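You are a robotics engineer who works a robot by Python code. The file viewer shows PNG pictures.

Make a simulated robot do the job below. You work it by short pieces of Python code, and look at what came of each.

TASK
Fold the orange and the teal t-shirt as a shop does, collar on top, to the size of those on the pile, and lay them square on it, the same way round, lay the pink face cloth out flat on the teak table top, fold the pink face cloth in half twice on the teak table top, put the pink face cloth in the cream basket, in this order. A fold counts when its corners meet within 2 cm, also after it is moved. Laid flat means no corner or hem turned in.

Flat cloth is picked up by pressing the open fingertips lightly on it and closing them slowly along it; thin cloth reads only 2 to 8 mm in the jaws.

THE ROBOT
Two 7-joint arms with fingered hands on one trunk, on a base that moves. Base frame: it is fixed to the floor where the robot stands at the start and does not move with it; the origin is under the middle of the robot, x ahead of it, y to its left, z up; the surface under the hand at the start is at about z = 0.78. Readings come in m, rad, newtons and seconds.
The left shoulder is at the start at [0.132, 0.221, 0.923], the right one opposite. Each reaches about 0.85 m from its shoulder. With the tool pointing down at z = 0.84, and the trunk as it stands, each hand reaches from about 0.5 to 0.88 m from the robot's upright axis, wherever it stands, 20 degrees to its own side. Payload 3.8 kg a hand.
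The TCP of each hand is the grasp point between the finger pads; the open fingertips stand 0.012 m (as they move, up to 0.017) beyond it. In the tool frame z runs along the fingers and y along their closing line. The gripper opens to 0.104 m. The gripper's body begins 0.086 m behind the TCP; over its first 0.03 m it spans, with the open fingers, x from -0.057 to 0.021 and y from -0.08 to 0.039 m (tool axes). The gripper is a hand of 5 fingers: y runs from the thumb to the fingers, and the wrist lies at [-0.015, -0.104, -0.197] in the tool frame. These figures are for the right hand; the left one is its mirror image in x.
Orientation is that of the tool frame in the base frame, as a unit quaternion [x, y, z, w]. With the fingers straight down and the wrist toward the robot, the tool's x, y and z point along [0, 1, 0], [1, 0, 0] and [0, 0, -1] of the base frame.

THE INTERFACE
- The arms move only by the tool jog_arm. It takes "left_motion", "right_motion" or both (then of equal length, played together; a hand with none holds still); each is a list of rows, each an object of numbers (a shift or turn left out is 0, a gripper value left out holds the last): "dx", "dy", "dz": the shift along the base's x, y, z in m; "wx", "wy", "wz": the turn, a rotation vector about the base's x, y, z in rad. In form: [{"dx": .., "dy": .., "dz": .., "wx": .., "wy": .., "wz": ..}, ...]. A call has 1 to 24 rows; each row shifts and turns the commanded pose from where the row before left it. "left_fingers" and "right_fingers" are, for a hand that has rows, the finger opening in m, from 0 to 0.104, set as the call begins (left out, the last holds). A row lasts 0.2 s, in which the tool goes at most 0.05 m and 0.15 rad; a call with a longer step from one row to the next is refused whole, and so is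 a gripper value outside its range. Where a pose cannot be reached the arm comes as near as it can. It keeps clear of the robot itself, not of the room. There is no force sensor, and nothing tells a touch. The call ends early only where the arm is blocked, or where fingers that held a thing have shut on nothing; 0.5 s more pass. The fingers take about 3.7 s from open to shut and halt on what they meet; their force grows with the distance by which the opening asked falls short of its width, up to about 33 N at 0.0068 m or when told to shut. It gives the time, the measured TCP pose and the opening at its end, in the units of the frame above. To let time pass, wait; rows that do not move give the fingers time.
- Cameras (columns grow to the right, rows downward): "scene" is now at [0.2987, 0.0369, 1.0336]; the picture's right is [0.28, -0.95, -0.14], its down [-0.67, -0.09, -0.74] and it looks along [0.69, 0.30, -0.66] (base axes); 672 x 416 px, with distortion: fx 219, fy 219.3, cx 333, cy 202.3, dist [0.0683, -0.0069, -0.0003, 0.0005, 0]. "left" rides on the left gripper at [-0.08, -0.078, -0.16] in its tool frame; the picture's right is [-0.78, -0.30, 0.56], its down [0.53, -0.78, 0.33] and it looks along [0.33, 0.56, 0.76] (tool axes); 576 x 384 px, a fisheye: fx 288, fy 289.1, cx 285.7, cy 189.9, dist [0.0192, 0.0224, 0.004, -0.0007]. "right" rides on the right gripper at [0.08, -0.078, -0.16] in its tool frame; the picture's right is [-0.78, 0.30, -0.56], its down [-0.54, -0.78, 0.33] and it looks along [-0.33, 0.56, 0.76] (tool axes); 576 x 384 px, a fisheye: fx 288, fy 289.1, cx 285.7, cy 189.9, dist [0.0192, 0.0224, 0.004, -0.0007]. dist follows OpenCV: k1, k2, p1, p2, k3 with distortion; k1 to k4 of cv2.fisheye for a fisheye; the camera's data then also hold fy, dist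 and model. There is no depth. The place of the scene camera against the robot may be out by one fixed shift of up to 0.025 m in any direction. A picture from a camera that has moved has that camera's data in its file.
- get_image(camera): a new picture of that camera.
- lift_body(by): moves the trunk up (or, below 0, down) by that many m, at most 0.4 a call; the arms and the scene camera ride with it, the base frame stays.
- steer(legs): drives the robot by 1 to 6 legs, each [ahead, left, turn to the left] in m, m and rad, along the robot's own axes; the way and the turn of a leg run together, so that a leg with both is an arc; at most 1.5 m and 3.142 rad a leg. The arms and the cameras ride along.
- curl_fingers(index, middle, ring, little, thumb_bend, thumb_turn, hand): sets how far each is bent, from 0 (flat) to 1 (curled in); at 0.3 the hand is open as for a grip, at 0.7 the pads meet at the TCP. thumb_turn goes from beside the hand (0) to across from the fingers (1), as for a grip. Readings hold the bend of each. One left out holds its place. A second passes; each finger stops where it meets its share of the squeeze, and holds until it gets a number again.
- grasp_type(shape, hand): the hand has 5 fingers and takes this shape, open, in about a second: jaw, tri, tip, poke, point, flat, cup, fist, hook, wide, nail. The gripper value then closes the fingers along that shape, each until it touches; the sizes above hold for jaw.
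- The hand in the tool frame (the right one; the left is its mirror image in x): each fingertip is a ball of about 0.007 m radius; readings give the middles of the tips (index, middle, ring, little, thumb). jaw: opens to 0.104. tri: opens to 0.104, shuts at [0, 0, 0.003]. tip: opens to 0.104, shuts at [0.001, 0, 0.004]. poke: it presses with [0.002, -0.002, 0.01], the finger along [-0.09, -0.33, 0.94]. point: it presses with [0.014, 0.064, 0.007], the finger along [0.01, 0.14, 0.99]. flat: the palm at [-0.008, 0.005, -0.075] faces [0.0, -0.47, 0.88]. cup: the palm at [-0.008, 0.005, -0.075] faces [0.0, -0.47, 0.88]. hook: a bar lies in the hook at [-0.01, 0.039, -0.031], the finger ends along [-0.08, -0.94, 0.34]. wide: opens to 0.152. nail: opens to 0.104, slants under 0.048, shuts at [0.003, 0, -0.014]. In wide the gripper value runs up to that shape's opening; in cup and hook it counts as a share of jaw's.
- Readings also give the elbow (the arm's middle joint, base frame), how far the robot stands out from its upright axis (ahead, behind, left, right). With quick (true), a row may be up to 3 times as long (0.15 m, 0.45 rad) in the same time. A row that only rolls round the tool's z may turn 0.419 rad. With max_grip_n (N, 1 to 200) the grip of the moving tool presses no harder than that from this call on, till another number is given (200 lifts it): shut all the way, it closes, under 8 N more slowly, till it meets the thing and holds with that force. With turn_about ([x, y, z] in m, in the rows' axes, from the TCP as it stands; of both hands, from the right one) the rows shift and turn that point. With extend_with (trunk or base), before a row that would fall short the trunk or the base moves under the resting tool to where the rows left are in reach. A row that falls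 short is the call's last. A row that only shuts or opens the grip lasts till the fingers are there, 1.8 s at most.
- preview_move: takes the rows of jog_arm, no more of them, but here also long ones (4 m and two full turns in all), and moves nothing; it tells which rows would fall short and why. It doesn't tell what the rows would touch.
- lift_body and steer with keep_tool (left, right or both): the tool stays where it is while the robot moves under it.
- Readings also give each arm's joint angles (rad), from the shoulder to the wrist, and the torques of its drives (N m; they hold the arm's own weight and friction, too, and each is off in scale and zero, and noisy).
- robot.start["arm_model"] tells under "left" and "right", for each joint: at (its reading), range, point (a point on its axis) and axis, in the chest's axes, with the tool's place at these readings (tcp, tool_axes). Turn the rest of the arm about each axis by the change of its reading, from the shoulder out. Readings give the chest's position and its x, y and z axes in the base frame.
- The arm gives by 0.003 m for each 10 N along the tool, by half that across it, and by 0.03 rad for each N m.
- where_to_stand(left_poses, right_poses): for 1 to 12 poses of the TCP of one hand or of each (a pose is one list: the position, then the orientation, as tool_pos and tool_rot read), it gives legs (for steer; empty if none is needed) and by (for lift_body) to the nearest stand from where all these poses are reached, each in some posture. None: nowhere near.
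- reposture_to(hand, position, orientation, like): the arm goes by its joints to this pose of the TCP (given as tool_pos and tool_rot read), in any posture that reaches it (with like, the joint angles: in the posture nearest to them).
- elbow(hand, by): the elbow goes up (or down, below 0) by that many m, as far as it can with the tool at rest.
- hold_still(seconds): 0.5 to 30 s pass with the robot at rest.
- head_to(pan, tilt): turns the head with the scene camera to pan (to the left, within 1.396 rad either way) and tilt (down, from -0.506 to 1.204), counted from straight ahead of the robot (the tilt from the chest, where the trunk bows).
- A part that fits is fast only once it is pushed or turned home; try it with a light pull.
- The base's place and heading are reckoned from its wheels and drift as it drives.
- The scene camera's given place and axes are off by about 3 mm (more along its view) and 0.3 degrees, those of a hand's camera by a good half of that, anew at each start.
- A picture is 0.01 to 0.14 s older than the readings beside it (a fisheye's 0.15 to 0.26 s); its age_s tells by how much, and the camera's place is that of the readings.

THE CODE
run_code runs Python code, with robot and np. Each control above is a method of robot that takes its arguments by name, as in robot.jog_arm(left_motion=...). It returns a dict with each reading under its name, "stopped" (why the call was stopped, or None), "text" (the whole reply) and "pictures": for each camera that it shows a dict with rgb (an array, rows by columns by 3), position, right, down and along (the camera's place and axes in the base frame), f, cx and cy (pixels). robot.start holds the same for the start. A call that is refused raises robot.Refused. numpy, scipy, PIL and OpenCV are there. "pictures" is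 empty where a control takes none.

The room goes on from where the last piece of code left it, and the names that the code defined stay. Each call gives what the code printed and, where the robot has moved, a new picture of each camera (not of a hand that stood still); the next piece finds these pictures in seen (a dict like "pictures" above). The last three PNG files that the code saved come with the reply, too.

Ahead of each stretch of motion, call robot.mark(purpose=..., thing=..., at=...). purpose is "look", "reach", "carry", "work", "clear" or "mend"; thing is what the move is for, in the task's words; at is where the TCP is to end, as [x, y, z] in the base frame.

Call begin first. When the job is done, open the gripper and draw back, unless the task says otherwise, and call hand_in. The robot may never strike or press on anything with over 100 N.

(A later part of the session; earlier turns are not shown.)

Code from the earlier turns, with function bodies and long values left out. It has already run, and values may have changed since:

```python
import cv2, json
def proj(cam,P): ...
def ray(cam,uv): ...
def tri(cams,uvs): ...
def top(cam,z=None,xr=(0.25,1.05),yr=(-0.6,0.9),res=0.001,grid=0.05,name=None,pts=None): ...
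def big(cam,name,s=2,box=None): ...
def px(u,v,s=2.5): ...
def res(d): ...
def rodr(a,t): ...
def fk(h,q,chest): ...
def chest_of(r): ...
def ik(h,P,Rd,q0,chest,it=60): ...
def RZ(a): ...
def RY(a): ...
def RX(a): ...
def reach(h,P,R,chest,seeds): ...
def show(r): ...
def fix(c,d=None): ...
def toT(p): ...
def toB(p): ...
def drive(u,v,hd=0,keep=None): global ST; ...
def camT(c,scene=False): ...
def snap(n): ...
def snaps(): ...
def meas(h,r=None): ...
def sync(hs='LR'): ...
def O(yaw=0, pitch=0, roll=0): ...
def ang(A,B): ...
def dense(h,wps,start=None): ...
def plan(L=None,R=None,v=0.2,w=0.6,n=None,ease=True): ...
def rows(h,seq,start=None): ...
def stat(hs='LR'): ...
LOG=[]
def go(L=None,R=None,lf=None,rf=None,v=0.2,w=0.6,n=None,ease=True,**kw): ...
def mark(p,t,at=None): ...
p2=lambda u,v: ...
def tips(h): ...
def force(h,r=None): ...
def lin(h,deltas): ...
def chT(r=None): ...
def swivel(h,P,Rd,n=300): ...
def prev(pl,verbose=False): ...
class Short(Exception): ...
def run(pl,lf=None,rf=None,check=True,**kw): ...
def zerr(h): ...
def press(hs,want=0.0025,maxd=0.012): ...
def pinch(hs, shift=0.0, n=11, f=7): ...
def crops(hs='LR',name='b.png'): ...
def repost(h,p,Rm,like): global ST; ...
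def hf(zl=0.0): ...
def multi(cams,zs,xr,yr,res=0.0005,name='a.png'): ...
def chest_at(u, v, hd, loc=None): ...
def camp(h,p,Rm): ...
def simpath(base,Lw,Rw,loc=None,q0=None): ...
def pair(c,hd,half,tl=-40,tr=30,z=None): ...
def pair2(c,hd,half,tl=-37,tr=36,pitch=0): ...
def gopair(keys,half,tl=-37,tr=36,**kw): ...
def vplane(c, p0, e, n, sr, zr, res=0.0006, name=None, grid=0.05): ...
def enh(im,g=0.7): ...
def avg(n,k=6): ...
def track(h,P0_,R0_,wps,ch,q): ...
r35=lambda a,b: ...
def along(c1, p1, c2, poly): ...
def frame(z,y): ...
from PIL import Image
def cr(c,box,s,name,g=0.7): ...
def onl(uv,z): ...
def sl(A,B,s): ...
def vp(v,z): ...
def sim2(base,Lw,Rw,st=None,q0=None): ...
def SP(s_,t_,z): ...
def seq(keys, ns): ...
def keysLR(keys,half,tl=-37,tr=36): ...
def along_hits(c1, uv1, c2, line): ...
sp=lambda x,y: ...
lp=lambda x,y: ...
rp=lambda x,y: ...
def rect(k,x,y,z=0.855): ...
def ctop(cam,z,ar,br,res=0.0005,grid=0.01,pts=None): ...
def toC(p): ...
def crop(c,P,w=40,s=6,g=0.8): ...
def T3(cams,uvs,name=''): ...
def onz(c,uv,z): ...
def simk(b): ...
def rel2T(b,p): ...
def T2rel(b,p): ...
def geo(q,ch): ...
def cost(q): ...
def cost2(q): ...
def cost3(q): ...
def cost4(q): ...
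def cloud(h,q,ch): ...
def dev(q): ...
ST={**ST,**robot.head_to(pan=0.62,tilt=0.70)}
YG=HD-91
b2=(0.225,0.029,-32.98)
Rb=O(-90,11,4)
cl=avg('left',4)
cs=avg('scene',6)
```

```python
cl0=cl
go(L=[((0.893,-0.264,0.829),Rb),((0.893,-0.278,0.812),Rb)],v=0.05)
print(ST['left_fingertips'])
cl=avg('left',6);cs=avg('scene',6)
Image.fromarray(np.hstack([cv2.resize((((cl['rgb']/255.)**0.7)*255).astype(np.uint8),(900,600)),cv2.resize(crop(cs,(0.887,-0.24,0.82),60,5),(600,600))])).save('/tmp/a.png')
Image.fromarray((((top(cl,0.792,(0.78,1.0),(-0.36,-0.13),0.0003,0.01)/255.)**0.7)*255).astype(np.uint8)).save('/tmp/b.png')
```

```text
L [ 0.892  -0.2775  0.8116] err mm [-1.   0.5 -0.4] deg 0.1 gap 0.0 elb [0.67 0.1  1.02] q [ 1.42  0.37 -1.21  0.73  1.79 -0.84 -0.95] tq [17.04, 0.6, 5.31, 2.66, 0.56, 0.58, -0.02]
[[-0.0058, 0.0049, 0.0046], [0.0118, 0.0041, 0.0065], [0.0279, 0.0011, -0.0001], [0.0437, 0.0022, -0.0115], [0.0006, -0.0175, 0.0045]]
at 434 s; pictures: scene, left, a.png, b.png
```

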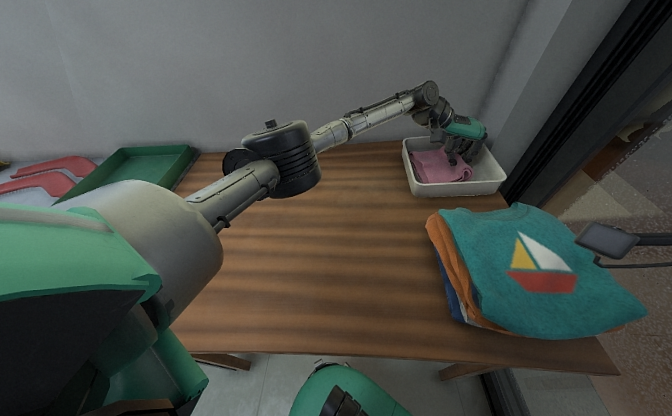

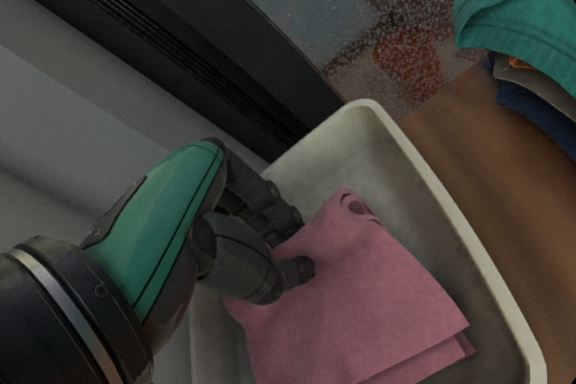

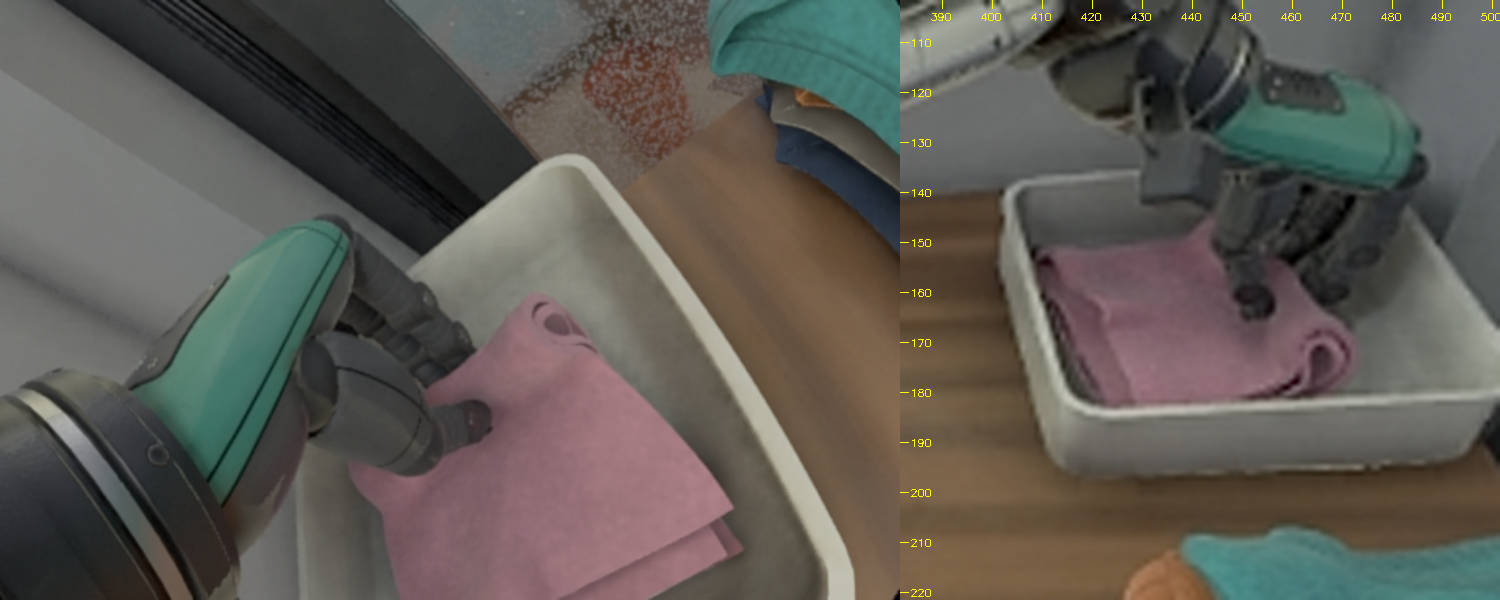

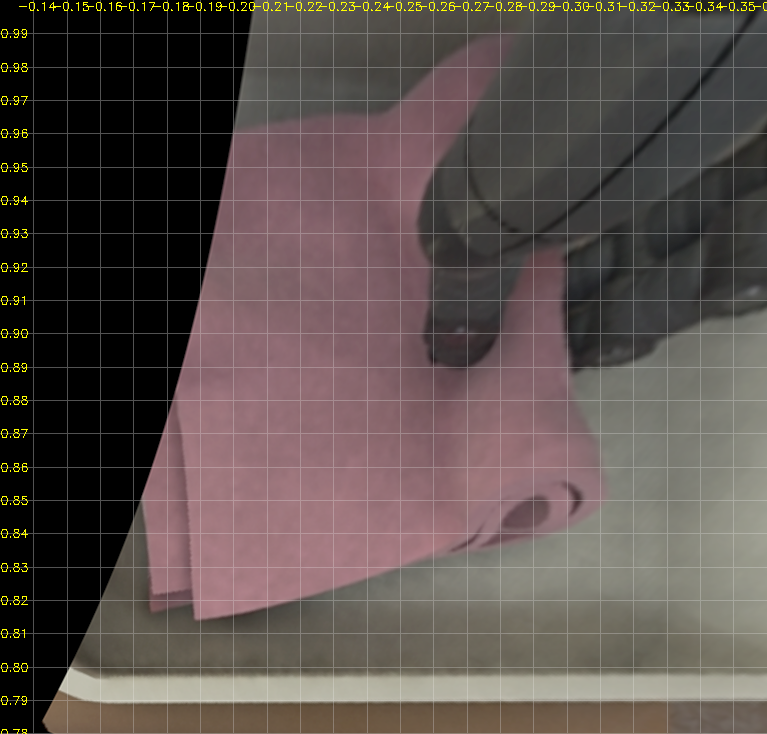

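```python
mark('carry','pink face cloth',(0.893,-0.280,0.805))
run(seq({'L':[((0.893,-0.2805,0.805),Rb)]},[3]),check=False)
mark('clear','pink face cloth',(0.885,-0.265,0.895))
run(seq({'L':[((0.893,-0.288,0.808),Rb),((0.893,-0.289,0.816),Rb),((0.893,-0.287,0.845),Rb),((0.885,-0.265,0.895),O(-88,8,4))]},[5,2,3,4]),lf=0.034,check=True)
cl=avg('left',8);cs=avg('scene',8)
Image.fromarray(np.hstack([cv2.resize((((cl['rgb']/255.)**0.7)*255).astype(np.uint8),(900,600)),cv2.resize(crop(cs,(0.887,-0.24,0.82),60,5),(600,600))])).save('/tmp/a.png')
Image.fromarray((((top(cl,0.792,(0.78,1.0),(-0.36,-0.13),0.0003,0.01)/255.)**0.7)*255).astype(np.uint8)).save('/tmp/b.png')
```

```text
L [ 0.8927 -0.28    0.8068] err mm [-0.3  0.5  1.8] deg 0.1 gap 0.0 elb [0.66 0.09 1.02] q [ 1.41  0.34 -1.2   0.69  1.8  -0.84 -0.98] tq [15.48, -0.16, 3.9, 1.86, 0.2, 0.38, 0.01]
L [ 0.8845 -0.2644  0.8948] err mm [-0.5  0.6 -0.2] deg 0.2 gap 0.0342 elb [0.68 0.13 1.07] q [ 1.57  0.5  -1.3   0.97  1.72 -0.92 -0.66] tq [17.7, 0.53, 6.8, 1.2, 0.41, 0.61, -0.04]
at 438 s; pictures: scene, left, a.png, b.png
```

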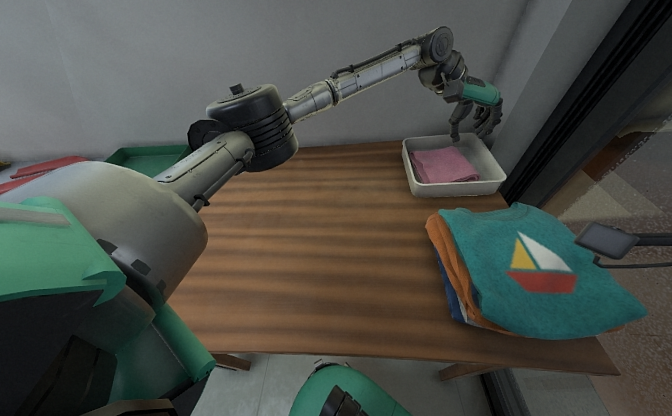

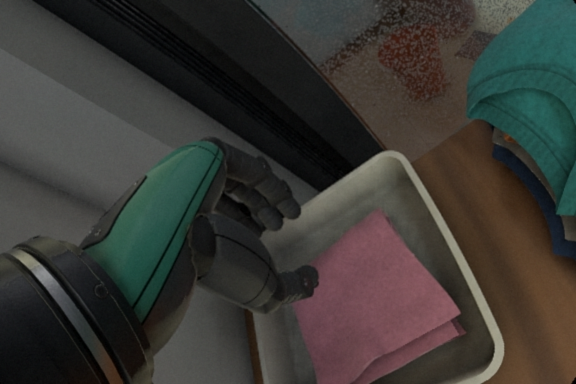

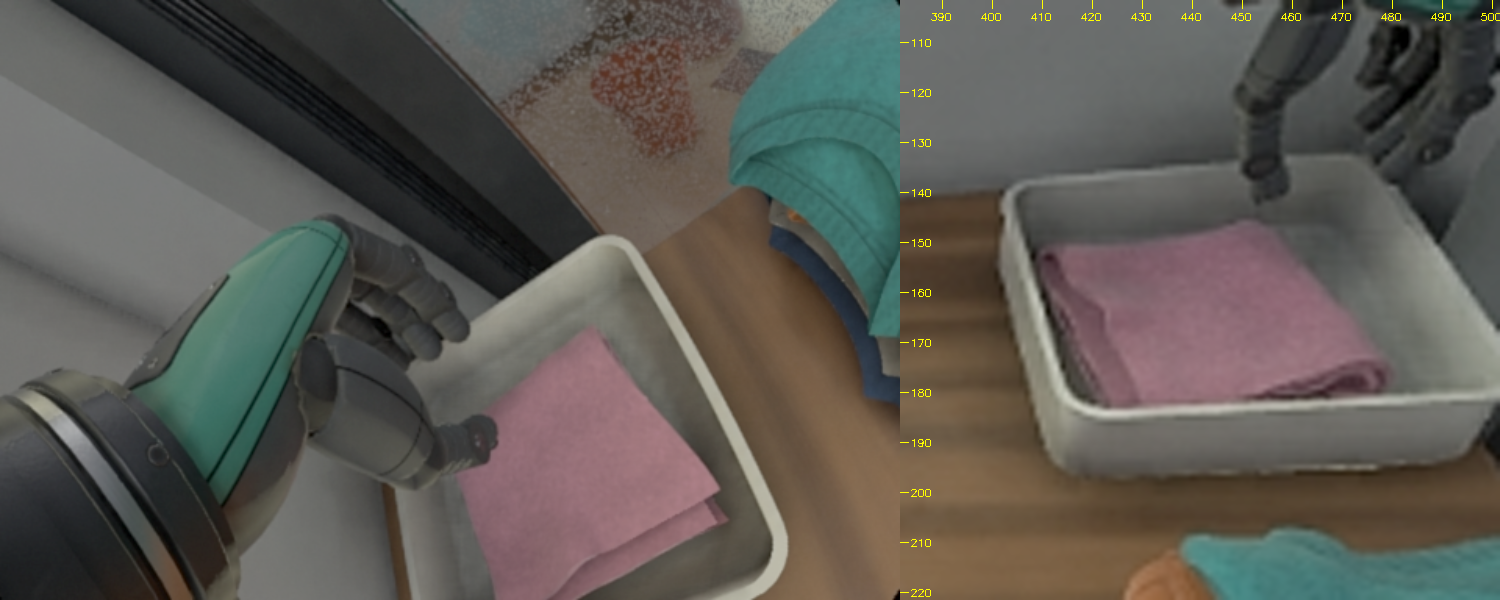

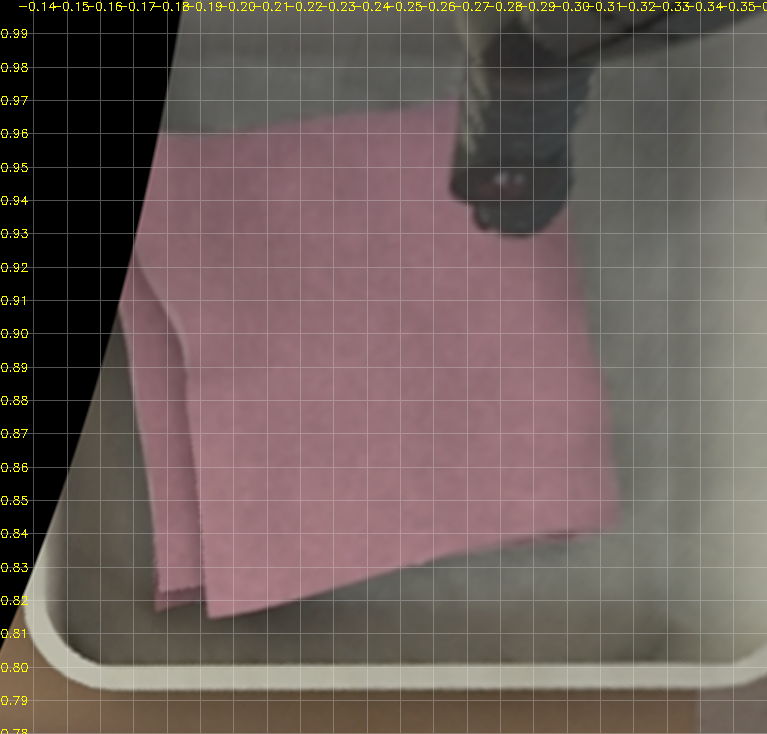

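```python
clA=cl
mark('clear','pink face cloth',(0.888,-0.165,0.895))
go(L=[((0.888,-0.165,0.895),O(-88,6,4))],v=0.15)
cl=avg('left',12)
def crop2(c,P,w,s):
    im=crop(c,P,w,s,0.55);return im
Image.fromarray(np.hstack([crop2(c,(0.822,-0.183,0.79),25,12) for c in (clA,cl)])).save('/tmp/a.png')
Image.fromarray((((top(cl,0.792,(0.78,1.0),(-0.36,-0.13),0.0003,0.01)/255.)**0.7)*255).astype(np.uint8)).save('/tmp/b.png')
print(clA['position'],cl['position'])
```

```text
L [ 0.8869 -0.1648  0.8944] err mm [-1.1  0.2 -0.6] deg 0.4 gap 0.034 elb [0.68 0.22 1.07] q [ 1.52  0.81 -1.29  1.28  1.75 -0.95 -0.65] tq [15.84, 1.05, 7.51, 0.84, 0.36, 0.59, -0.01]
[ 0.78877438 -0.17012534  1.0362    ] [ 0.791305   -0.07481262  1.0385    ]
at 439 s; pictures: scene, left, a.png, b.png
```

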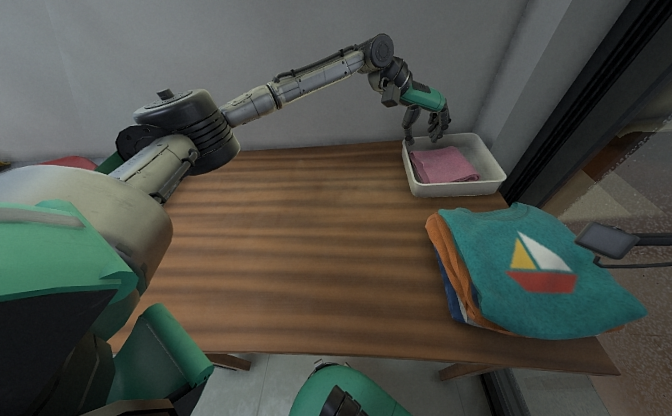

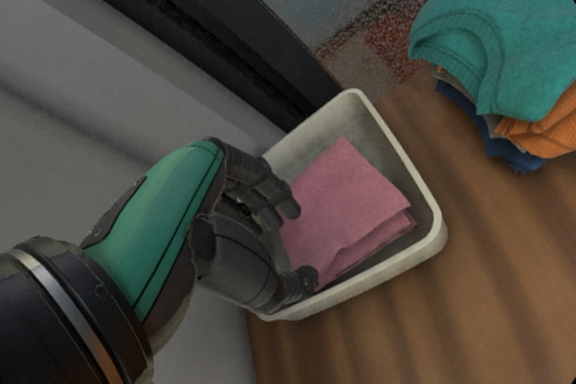

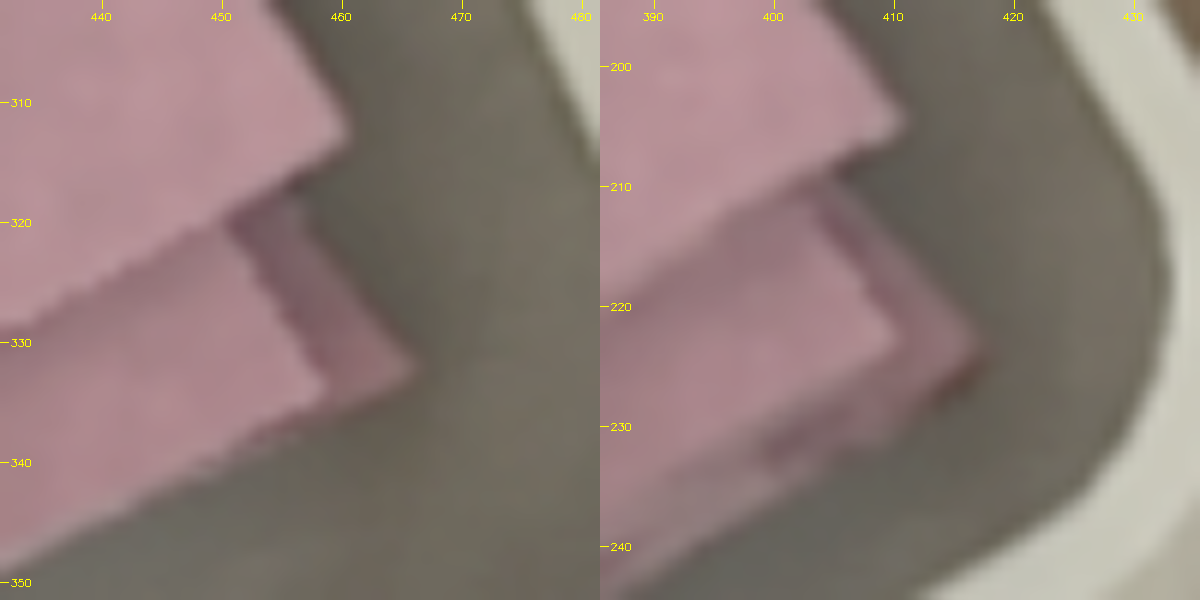

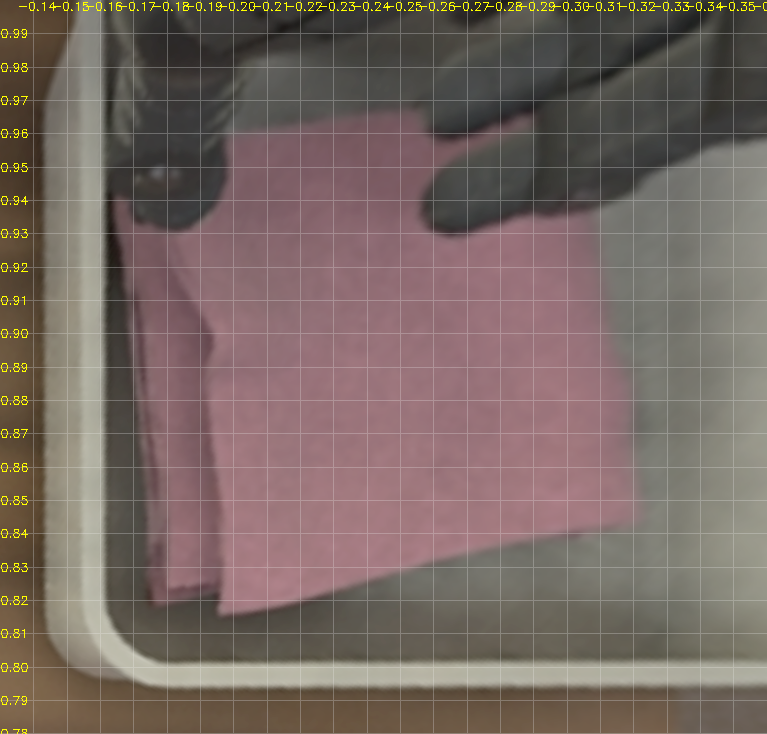

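```python
Pn={}
for n_,a,b in (('RB',(460.6,313),(411.3,205)),('RT',(458.7,333.8),(410.7,223)),('L',(466.2,332.3),(417.5,223.7))):
    p,e=tri([clA,cl],[a,b]);Pn[n_]=p;print(n_,p.round(4),e)
for z in (0.783,0.787): print('4th?',onz(cl,(409.5,231.5),z).round(4),proj(clA,onz(cl,(409.5,231.5),z)).round(1))
import itertools
for a,b in itertools.combinations(Pn,2): d=Pn[a]-Pn[b];print(a,b,np.linalg.norm(d[:2]).round(4),np.linalg.norm(d).round(4))
c=avg('left',30);im=c['rgb'][195:255,375:435].astype(float);im=np.clip((im-im.min())/(np.percentile(im,90)-im.min()),0,1)**0.8*255
Image.fromarray(im.astype(np.uint8)).resize((840,840),Image.LANCZOS).save('/tmp/a.png')
```

```text
RB [ 0.8143 -0.1917  0.7989] [0.0003, 0.0003]
RT [ 0.8223 -0.1779  0.7966] [0.0006, 0.0006]
L [ 0.8177 -0.1767  0.7898] [0.0008, 0.0008]
4th? [ 0.8293 -0.1769  0.783 ] [453.  338.3]
4th? [ 0.8287 -0.1753  0.787 ] [453.6 340. ]
RB RT 0.0159 0.0161
RB L 0.0153 0.0178
RT L 0.0048 0.0083
at 439 s; pictures: a.png
```

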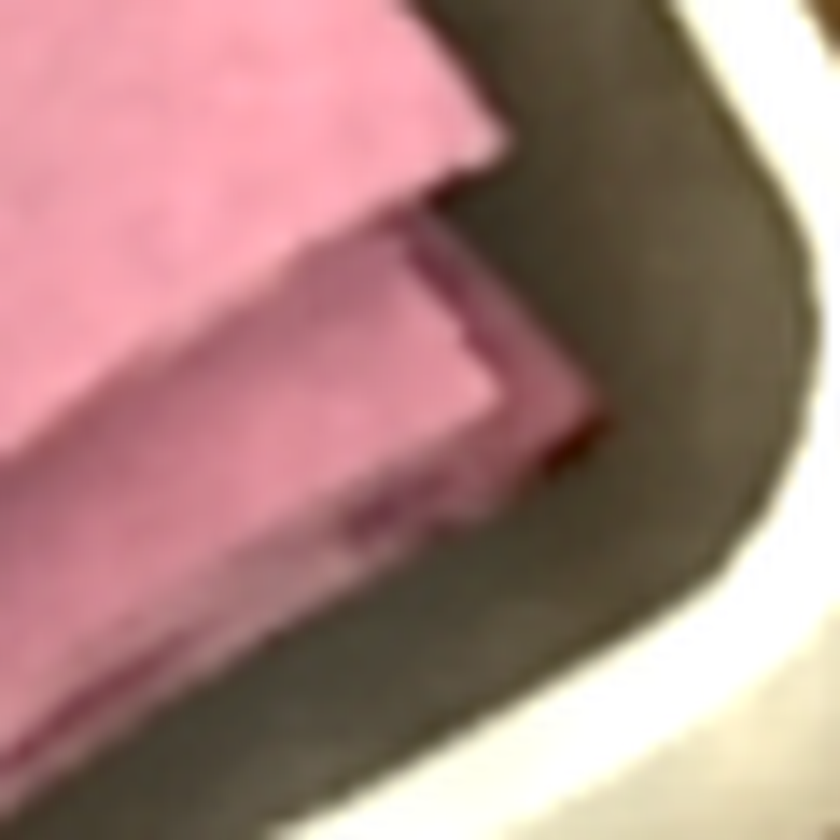

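```python
clB=cl
mark('look','pink face cloth',(0.897,-0.213,0.838))
go(L=[((0.897,-0.213,0.838),O(-90,19,4))],v=0.12)
cl=avg('left',20)
def enh(c,P,w,S):
    uv=proj(c,P);x0,y0=int(uv[0])-w,int(uv[1])-w
    im=c['rgb'][y0:y0+2*w,x0:x0+2*w].astype(float);im=np.clip((im-im.min())/(np.percentile(im,97)-im.min()),0,1)**0.8*255
    print('origin',x0,y0,'scale',S/(2*w))
    return np.array(Image.fromarray(im.astype(np.uint8)).resize((S,S),Image.LANCZOS))
Image.fromarray(enh(cl,(0.83,-0.18,0.79),45,900)).save('/tmp/a.png')
Image.fromarray((((top(cl,0.787,(0.79,0.99),(-0.26,-0.14),0.0002,0.01)/255.)**0.6)*255).astype(np.uint8)).save('/tmp/b.png')
print(cl['position'])
```

```text
L [ 0.8962 -0.2126  0.837 ] err mm [-0.8  0.4 -1. ] deg 0.3 gap 0.034 elb [0.68 0.19 1.02] q [ 1.31  0.68 -1.14  1.08  1.93 -0.78 -1.  ] tq [16.01, 2.56, 6.69, 2.53, 0.44, 0.66, 0.06]
origin 376 217 scale 10.0
[ 0.80414082 -0.09006685  0.9575    ]
at 441 s; pictures: scene, left, a.png, b.png
```

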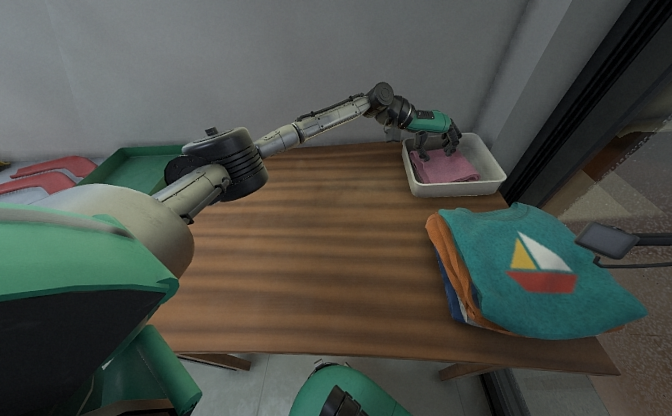

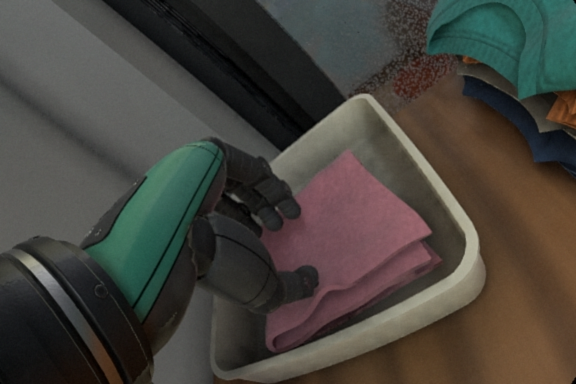

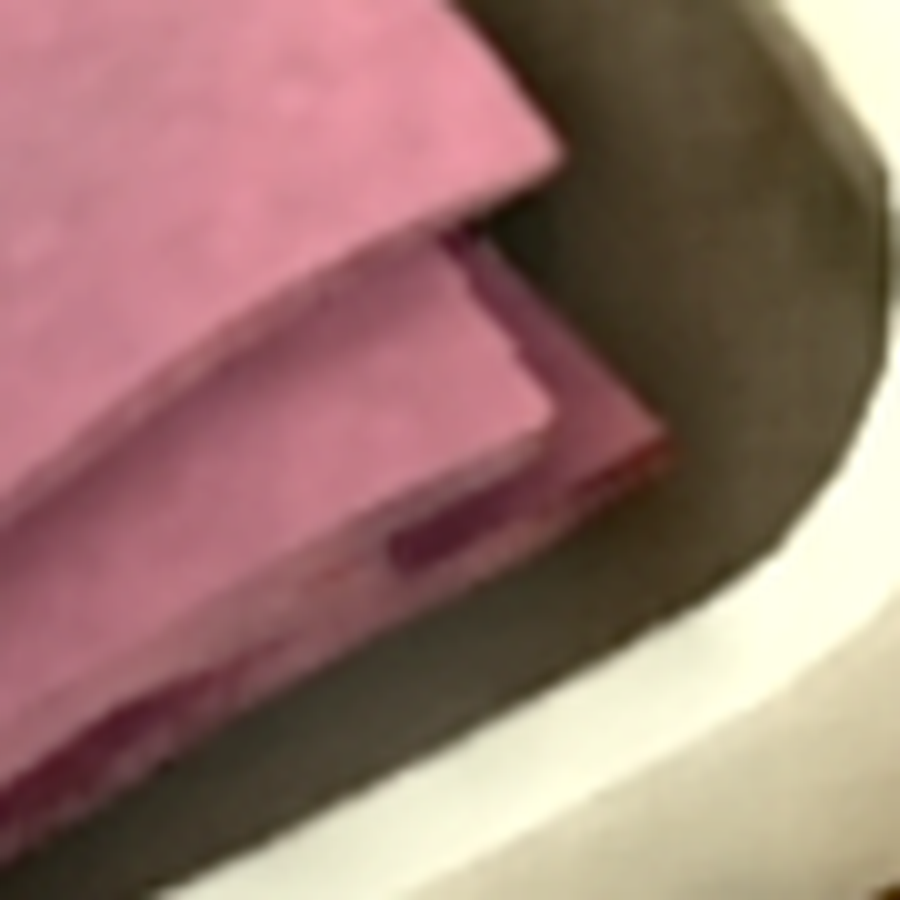

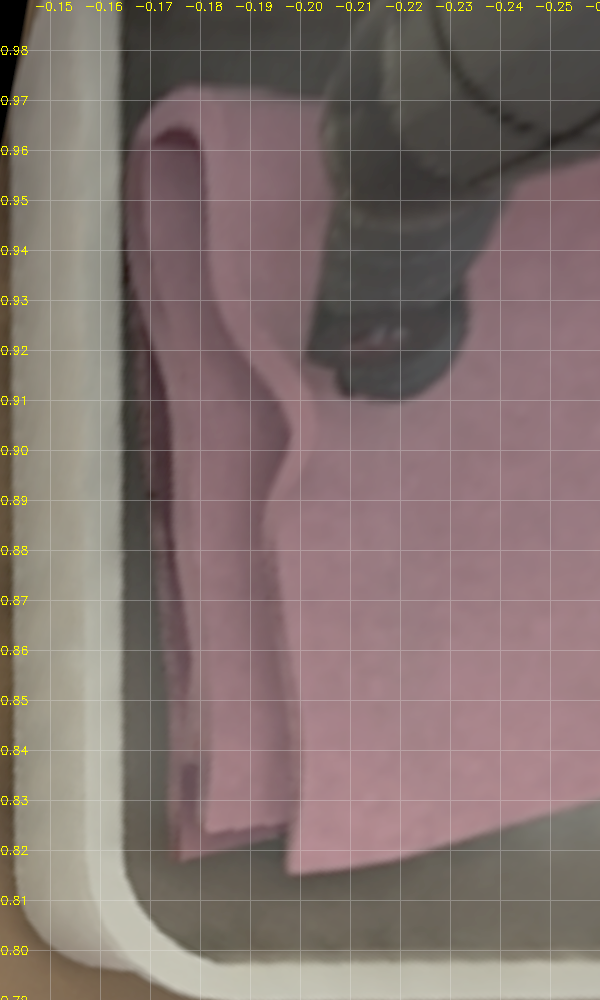

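```python
clC=cl
def px(x,y): return (376+x/10-0.5,217+y/10-0.5)
for n_,a,b,c in (('RB',(460.6,313),(411.3,205),px(568,157)),('RT',(458.7,333.8),(410.7,223),px(556,412)),('LB',(466.2,332.3),(417.5,223.7),px(672,437))):
    p,e=tri([clA,clB,clC],[a,b,c]);Pn[n_]=p;print(n_,p.round(4),e)
for z in (0.788,0.791,0.794): print('LT',z,onz(clC,px(388,542),z).round(4),onz(clC,px(402,574),z).round(4),onz(clB,(399.3,232.3),z).round(4))
cs=avg('scene',12)
Image.fromarray(np.hstack([enh(clC,(0.89,-0.175,0.79),85,800),enh(cs,(0.885,-0.24,0.80),45,800)])).save('/tmp/a.png')
```

```text
RB [ 0.8145 -0.192   0.7966] [0.0003, 0.0008, 0.0006]
RT [ 0.8227 -0.1781  0.7942] [0.0006, 0.0009, 0.0006]
LB [ 0.8179 -0.177   0.7861] [0.0007, 0.0015, 0.001]
LT 0.788 [ 0.8368 -0.1788  0.788 ] [ 0.8368 -0.1762  0.788 ] [ 0.8375 -0.1794  0.788 ]
LT 0.791 [ 0.8363 -0.1772  0.791 ] [ 0.8362 -0.1747  0.791 ] [ 0.8369 -0.1782  0.791 ]
LT 0.794 [ 0.8357 -0.1756  0.794 ] [ 0.8357 -0.1732  0.794 ] [ 0.8364 -0.1769  0.794 ]
origin 261 224 scale 4.705882352941177
origin 395 123 scale 8.88888888888889
at 441 s; pictures: a.png
```

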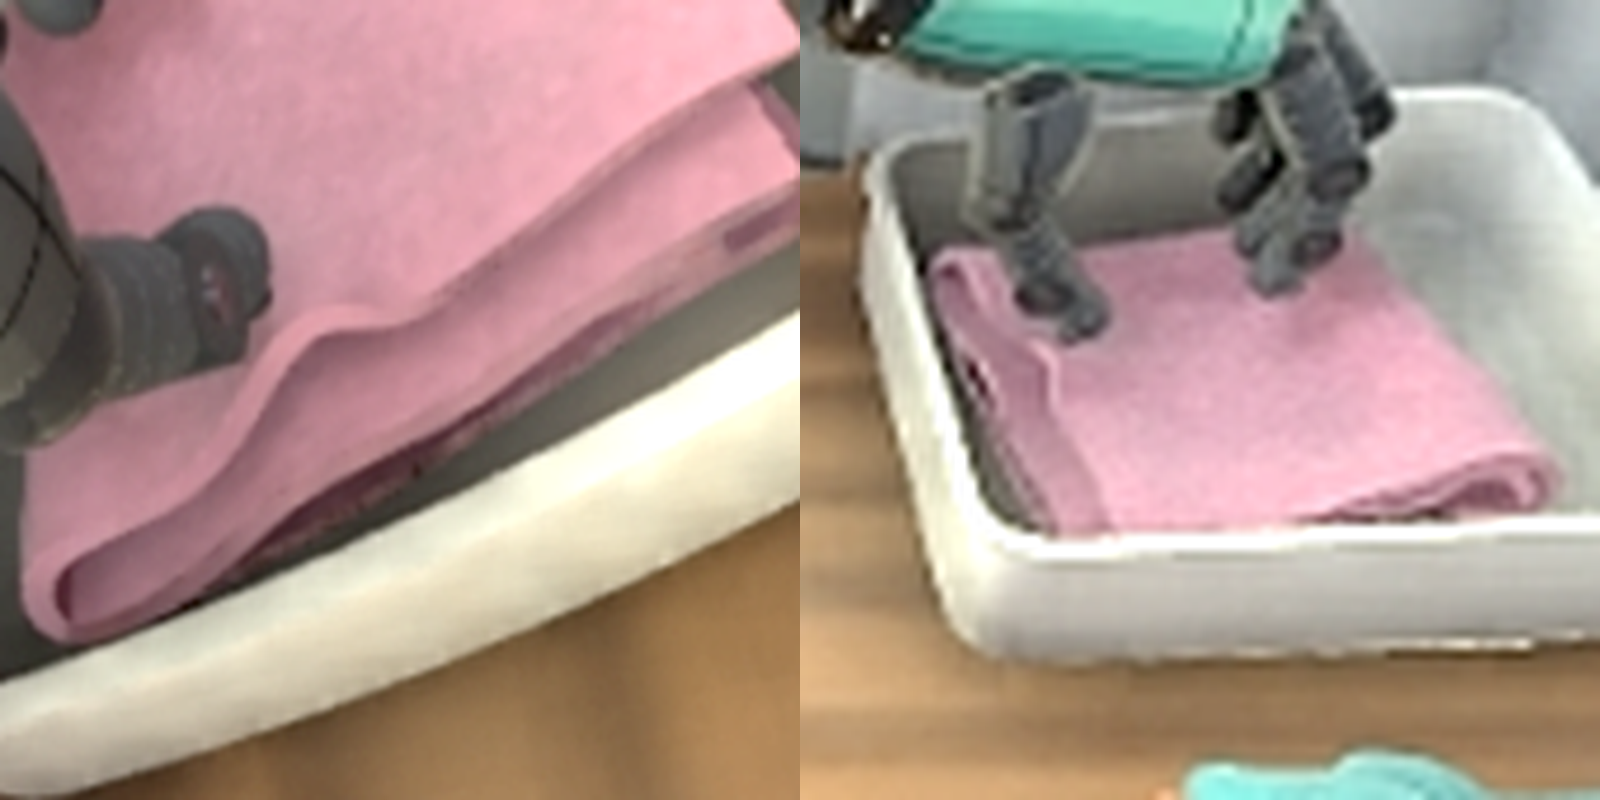

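```python
ST={**ST,**robot.hold_still(seconds=5)}
c2=avg('left',20)
Image.fromarray(np.hstack([enh(c,(0.83,-0.18,0.79),35,700) for c in (clC,c2)])).save('/tmp/a.png')
a=cv2.cvtColor(clC['rgb'],cv2.COLOR_RGB2GRAY).astype(np.float32);b=cv2.cvtColor(c2['rgb'],cv2.COLOR_RGB2GRAY).astype(np.float32)
for n_,(x,y) in (('LT',(416,272)),('LB',(441,261)),('RB',(430,232)),('RT',(429,257))):
    w=7;W=np.eye(2,3,dtype=np.float32)
    try:
        _,W=cv2.findTransformECC(a[y-w:y+w,x-w:x+w],b[y-w:y+w,x-w:x+w],W,cv2.MOTION_TRANSLATION,(3,100,1e-6),None,1);print(n_,W[:,2].round(2))
    except Exception as e: print(n_,'fail')
```

```text
origin 386 227 scale 10.0
origin 386 227 scale 10.0
LT [ 0.67 -0.67]
LB [ 0.11 -0.29]
RB [ 0.2  -0.37]
RT [ 0.34 -0.22]
at 446 s; pictures: scene, a.png
```

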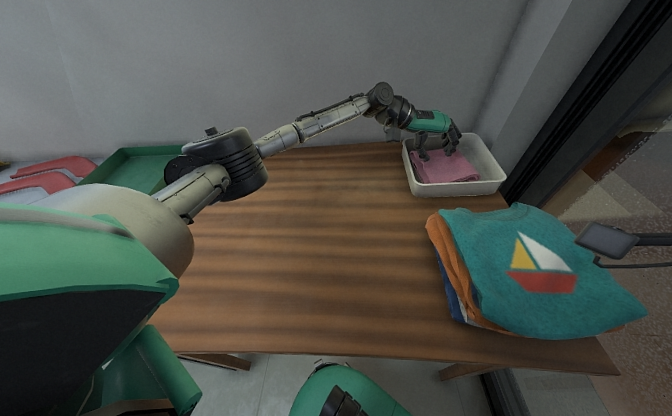

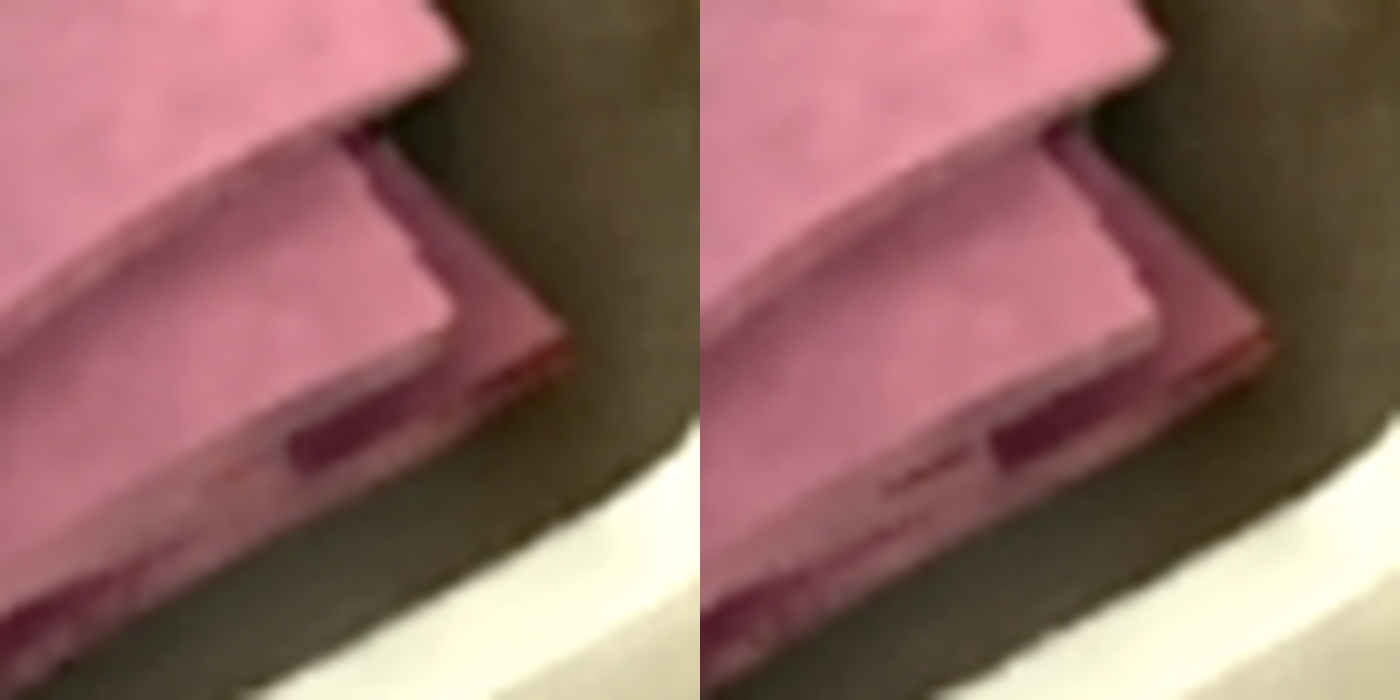

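```python
mark('mend','pink face cloth',(0.810,-0.218,0.80))
ST=robot.grasp_type(shape='poke',hand='left');print(ST['stopped'],ST['left_fingertips'],ST['left_bend']);sync(['L'])
TI=np.array(ST['left_fingertips'][0])
Rk=O(-90,-4,-14)
def at_tip(P,Rm=None):
    Rm=Rk if Rm is None else Rm
    return (np.array(P,float)-Rm@TI,Rm)
p,_=at_tip((0.810,-0.218,0.798))
print((np.array(ST['left_fingertips'])@Rk.T+p).round(3),camp('L',p,Rk).round(3))
sim2(b2,[at_tip((0.812,-0.218,0.83)),at_tip((0.810,-0.218,0.798))],None)
```

```text
None [[-0.0016, 0.0064, 0.0053], [0.0088, -0.0041, -0.042], [0.0257, -0.007, -0.0521], [0.0394, -0.0089, -0.0561], [-0.0111, 0.0009, -0.039]] [0.66, 0.9, 0.93, 0.93, 1.0, 0.94]
[[ 0.81  -0.218  0.798]
 [ 0.832 -0.211  0.842]
 [ 0.85  -0.208  0.848]
 [ 0.865 -0.206  0.849]
 [ 0.811 -0.216  0.844]] [ 0.774 -0.146  0.983]
L 0 e0.000 m0.84(j6) elb [0.68 0.14 1.05] wr [ 0.88 -0.12  1.03] q [ 1.5   0.54 -1.34  1.01  1.85 -1.16 -0.57]
L 1 e0.000 m0.89(j6) elb [0.68 0.14 1.04] wr [ 0.88 -0.12  1.  ] q [ 1.45  0.52 -1.35  0.98  1.84 -1.12 -0.61]
at 447 s; pictures: scene, left
```

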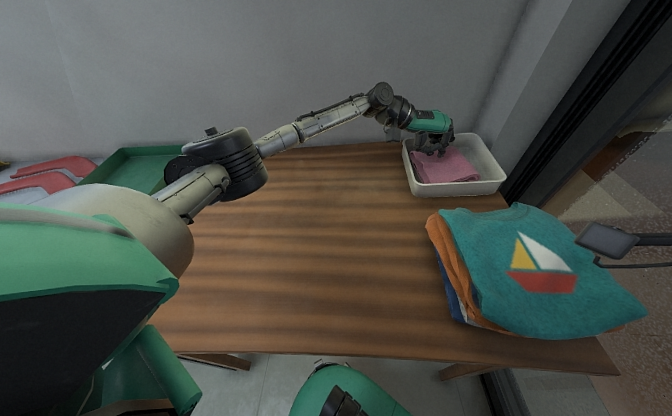

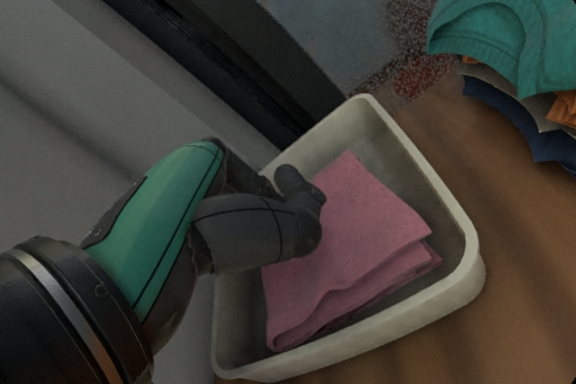

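```python
r_=LOG[-1];p_,R_=meas('L',r_);tp=np.array(r_['left_fingertips'])@R_.T+p_
print(proj(clC,tp).round(1))
im=np.ascontiguousarray(cv2.resize(((clC['rgb'][170:310,230:350]/255.)**0.55*255).astype(np.uint8),None,fx=5,fy=5,interpolation=cv2.INTER_CUBIC))
for t in tp:
    u_=proj(clC,t);cv2.circle(im,(int((u_[0]-230+0.5)*5),int((u_[1]-170+0.5)*5)),int(0.007*288/np.linalg.norm(t-clC['position'])*5),(0,255,0),1)
Image.fromarray(im).save('/tmp/c.png')
mark('mend','pink face cloth',at_tip((0.810,-0.218,0.798))[0])
go(L=[at_tip((0.84,-0.218,0.835),O(-90,3,-8)),at_tip((0.813,-0.218,0.818))],v=0.08)
print(tips('L').round(4))
cl=avg('left',8);cs=avg('scene',8)
Image.fromarray((((top(cl,0.795,(0.77,0.90),(-0.33,-0.14),0.0002,0.01,pts=[(0.81,-0.218)])/255.)**0.6)*255).astype(np.uint8)).save('/tmp/b.png')
Image.fromarray(enh(cs,(0.83,-0.22,0.83),45,800)).save('/tmp/a.png')
```

```text
[[289.5 212.3]
 [272.  224.2]
 [251.7 233.9]
 [226.5 235.3]
 [304.7 278.5]]
L [ 0.816  -0.2122  0.8237] err mm [ 0.2 -0.2  0.5] deg 0.3 gap 0.0 elb [0.68 0.14 1.04] q [ 1.49  0.53 -1.35  1.    1.85 -1.14 -0.59] tq [16.42, 0.27, 6.82, 1.19, 0.56, 0.32, -0.06]
[[ 0.8131 -0.2128  0.8211]
 [ 0.8358 -0.2107  0.8677]
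 [ 0.8534 -0.2082  0.8722]
 [ 0.8674 -0.2066  0.875 ]
 [ 0.8194 -0.2134  0.8649]]
origin 396 129 scale 8.88888888888889
at 449 s; pictures: scene, left, c.png, b.png, a.png
```

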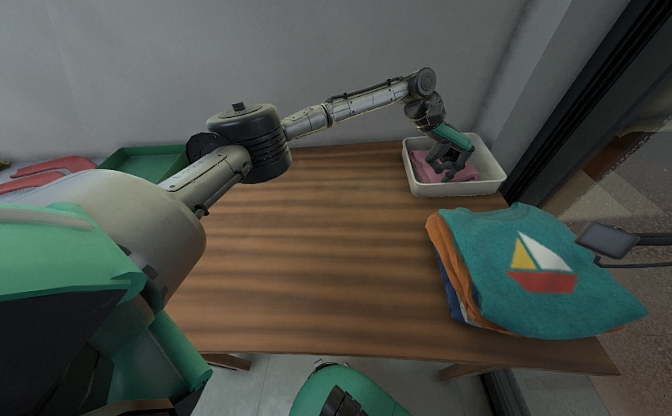

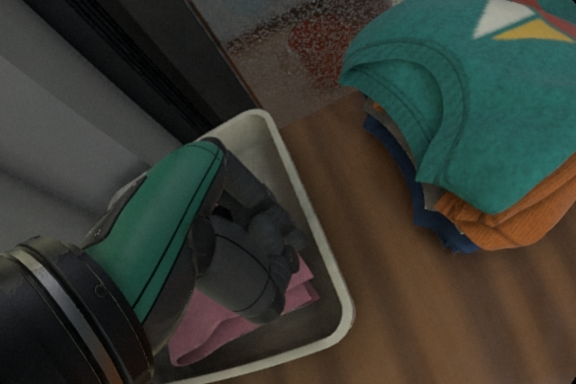

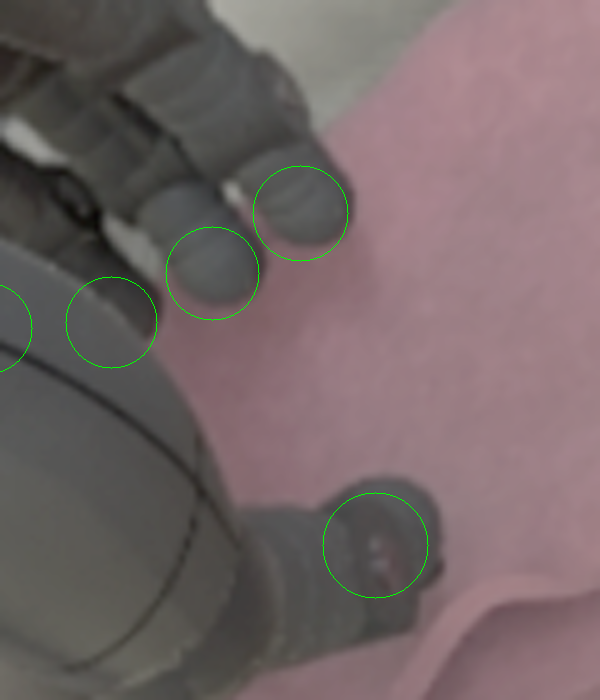

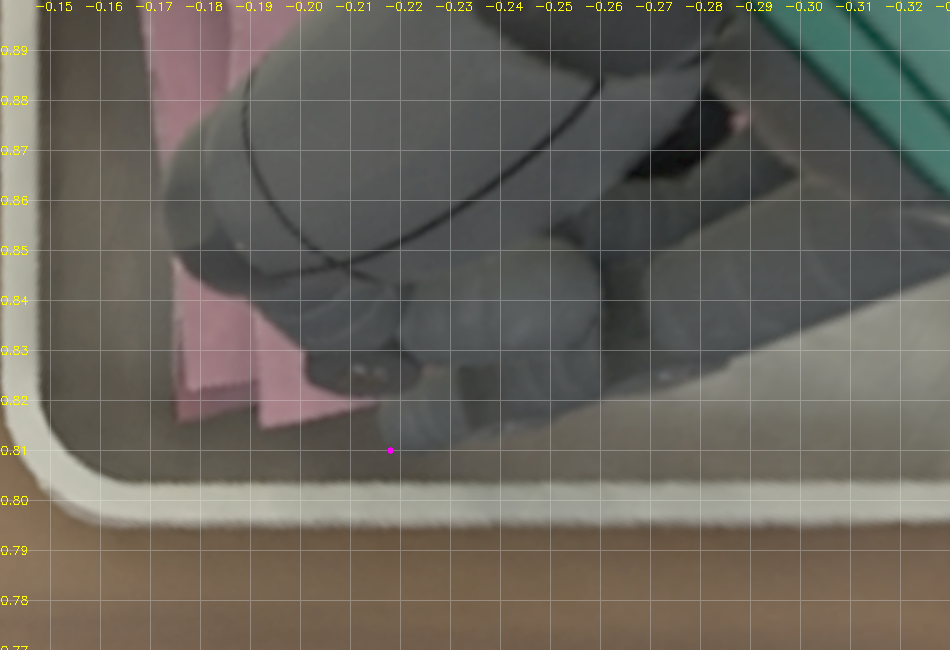

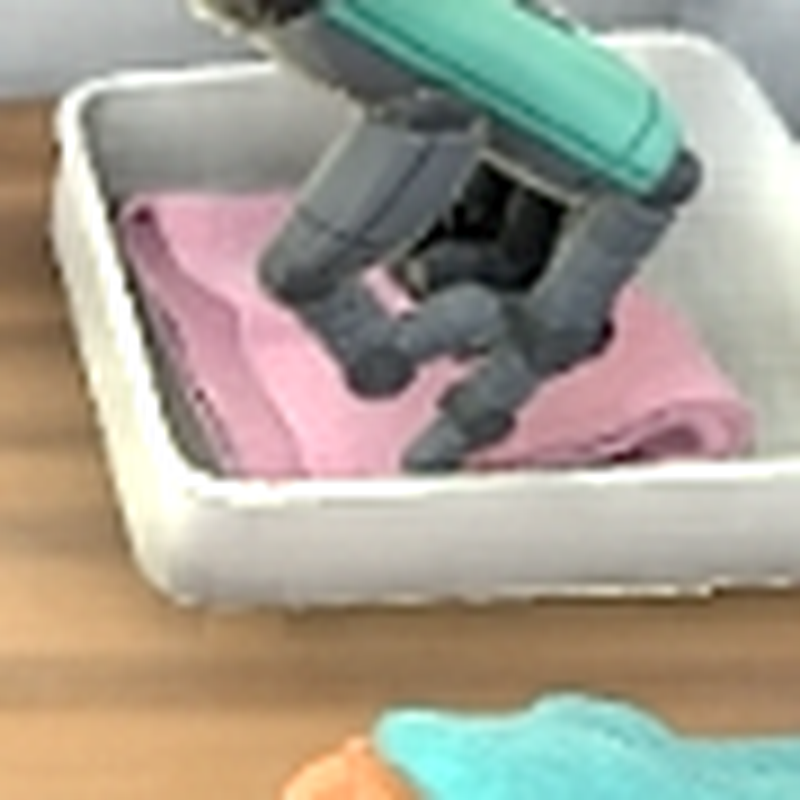

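```python
TI=np.array(ST['left_fingertips'][0]);print(TI)
mark('mend','pink face cloth',at_tip((0.823,-0.212,0.798))[0])
run(seq({'L':[at_tip((0.8105,-0.217,0.808)),at_tip((0.8105,-0.217,0.7975)),at_tip((0.823,-0.2115,0.7975))]},[2,2,4]),check=False)
print(tips('L')[0].round(4))
cl=avg('left',8);cs=avg('scene',8)
Image.fromarray((((top(cl,0.793,(0.77,0.99),(-0.33,-0.14),0.00025,0.01)/255.)**0.6)*255).astype(np.uint8)).save('/tmp/b.png')
Image.fromarray(enh(cs,(0.86,-0.22,0.82),45,800)).save('/tmp/a.png')
```

```text
[-0.0023  0.0008  0.0032]
L [ 0.826  -0.2114  0.8005] err mm [ 0.  -0.5  0.4] deg 0.3 gap 0.0 elb [0.68 0.13 1.03] q [ 1.45  0.49 -1.33  0.9   1.85 -1.14 -0.67] tq [17.32, 0.29, 6.25, 1.39, 0.56, 0.24, -0.05]
[ 0.823  -0.212   0.7979]
origin 392 124 scale 8.88888888888889
at 451 s; pictures: scene, left, b.png, a.png
```

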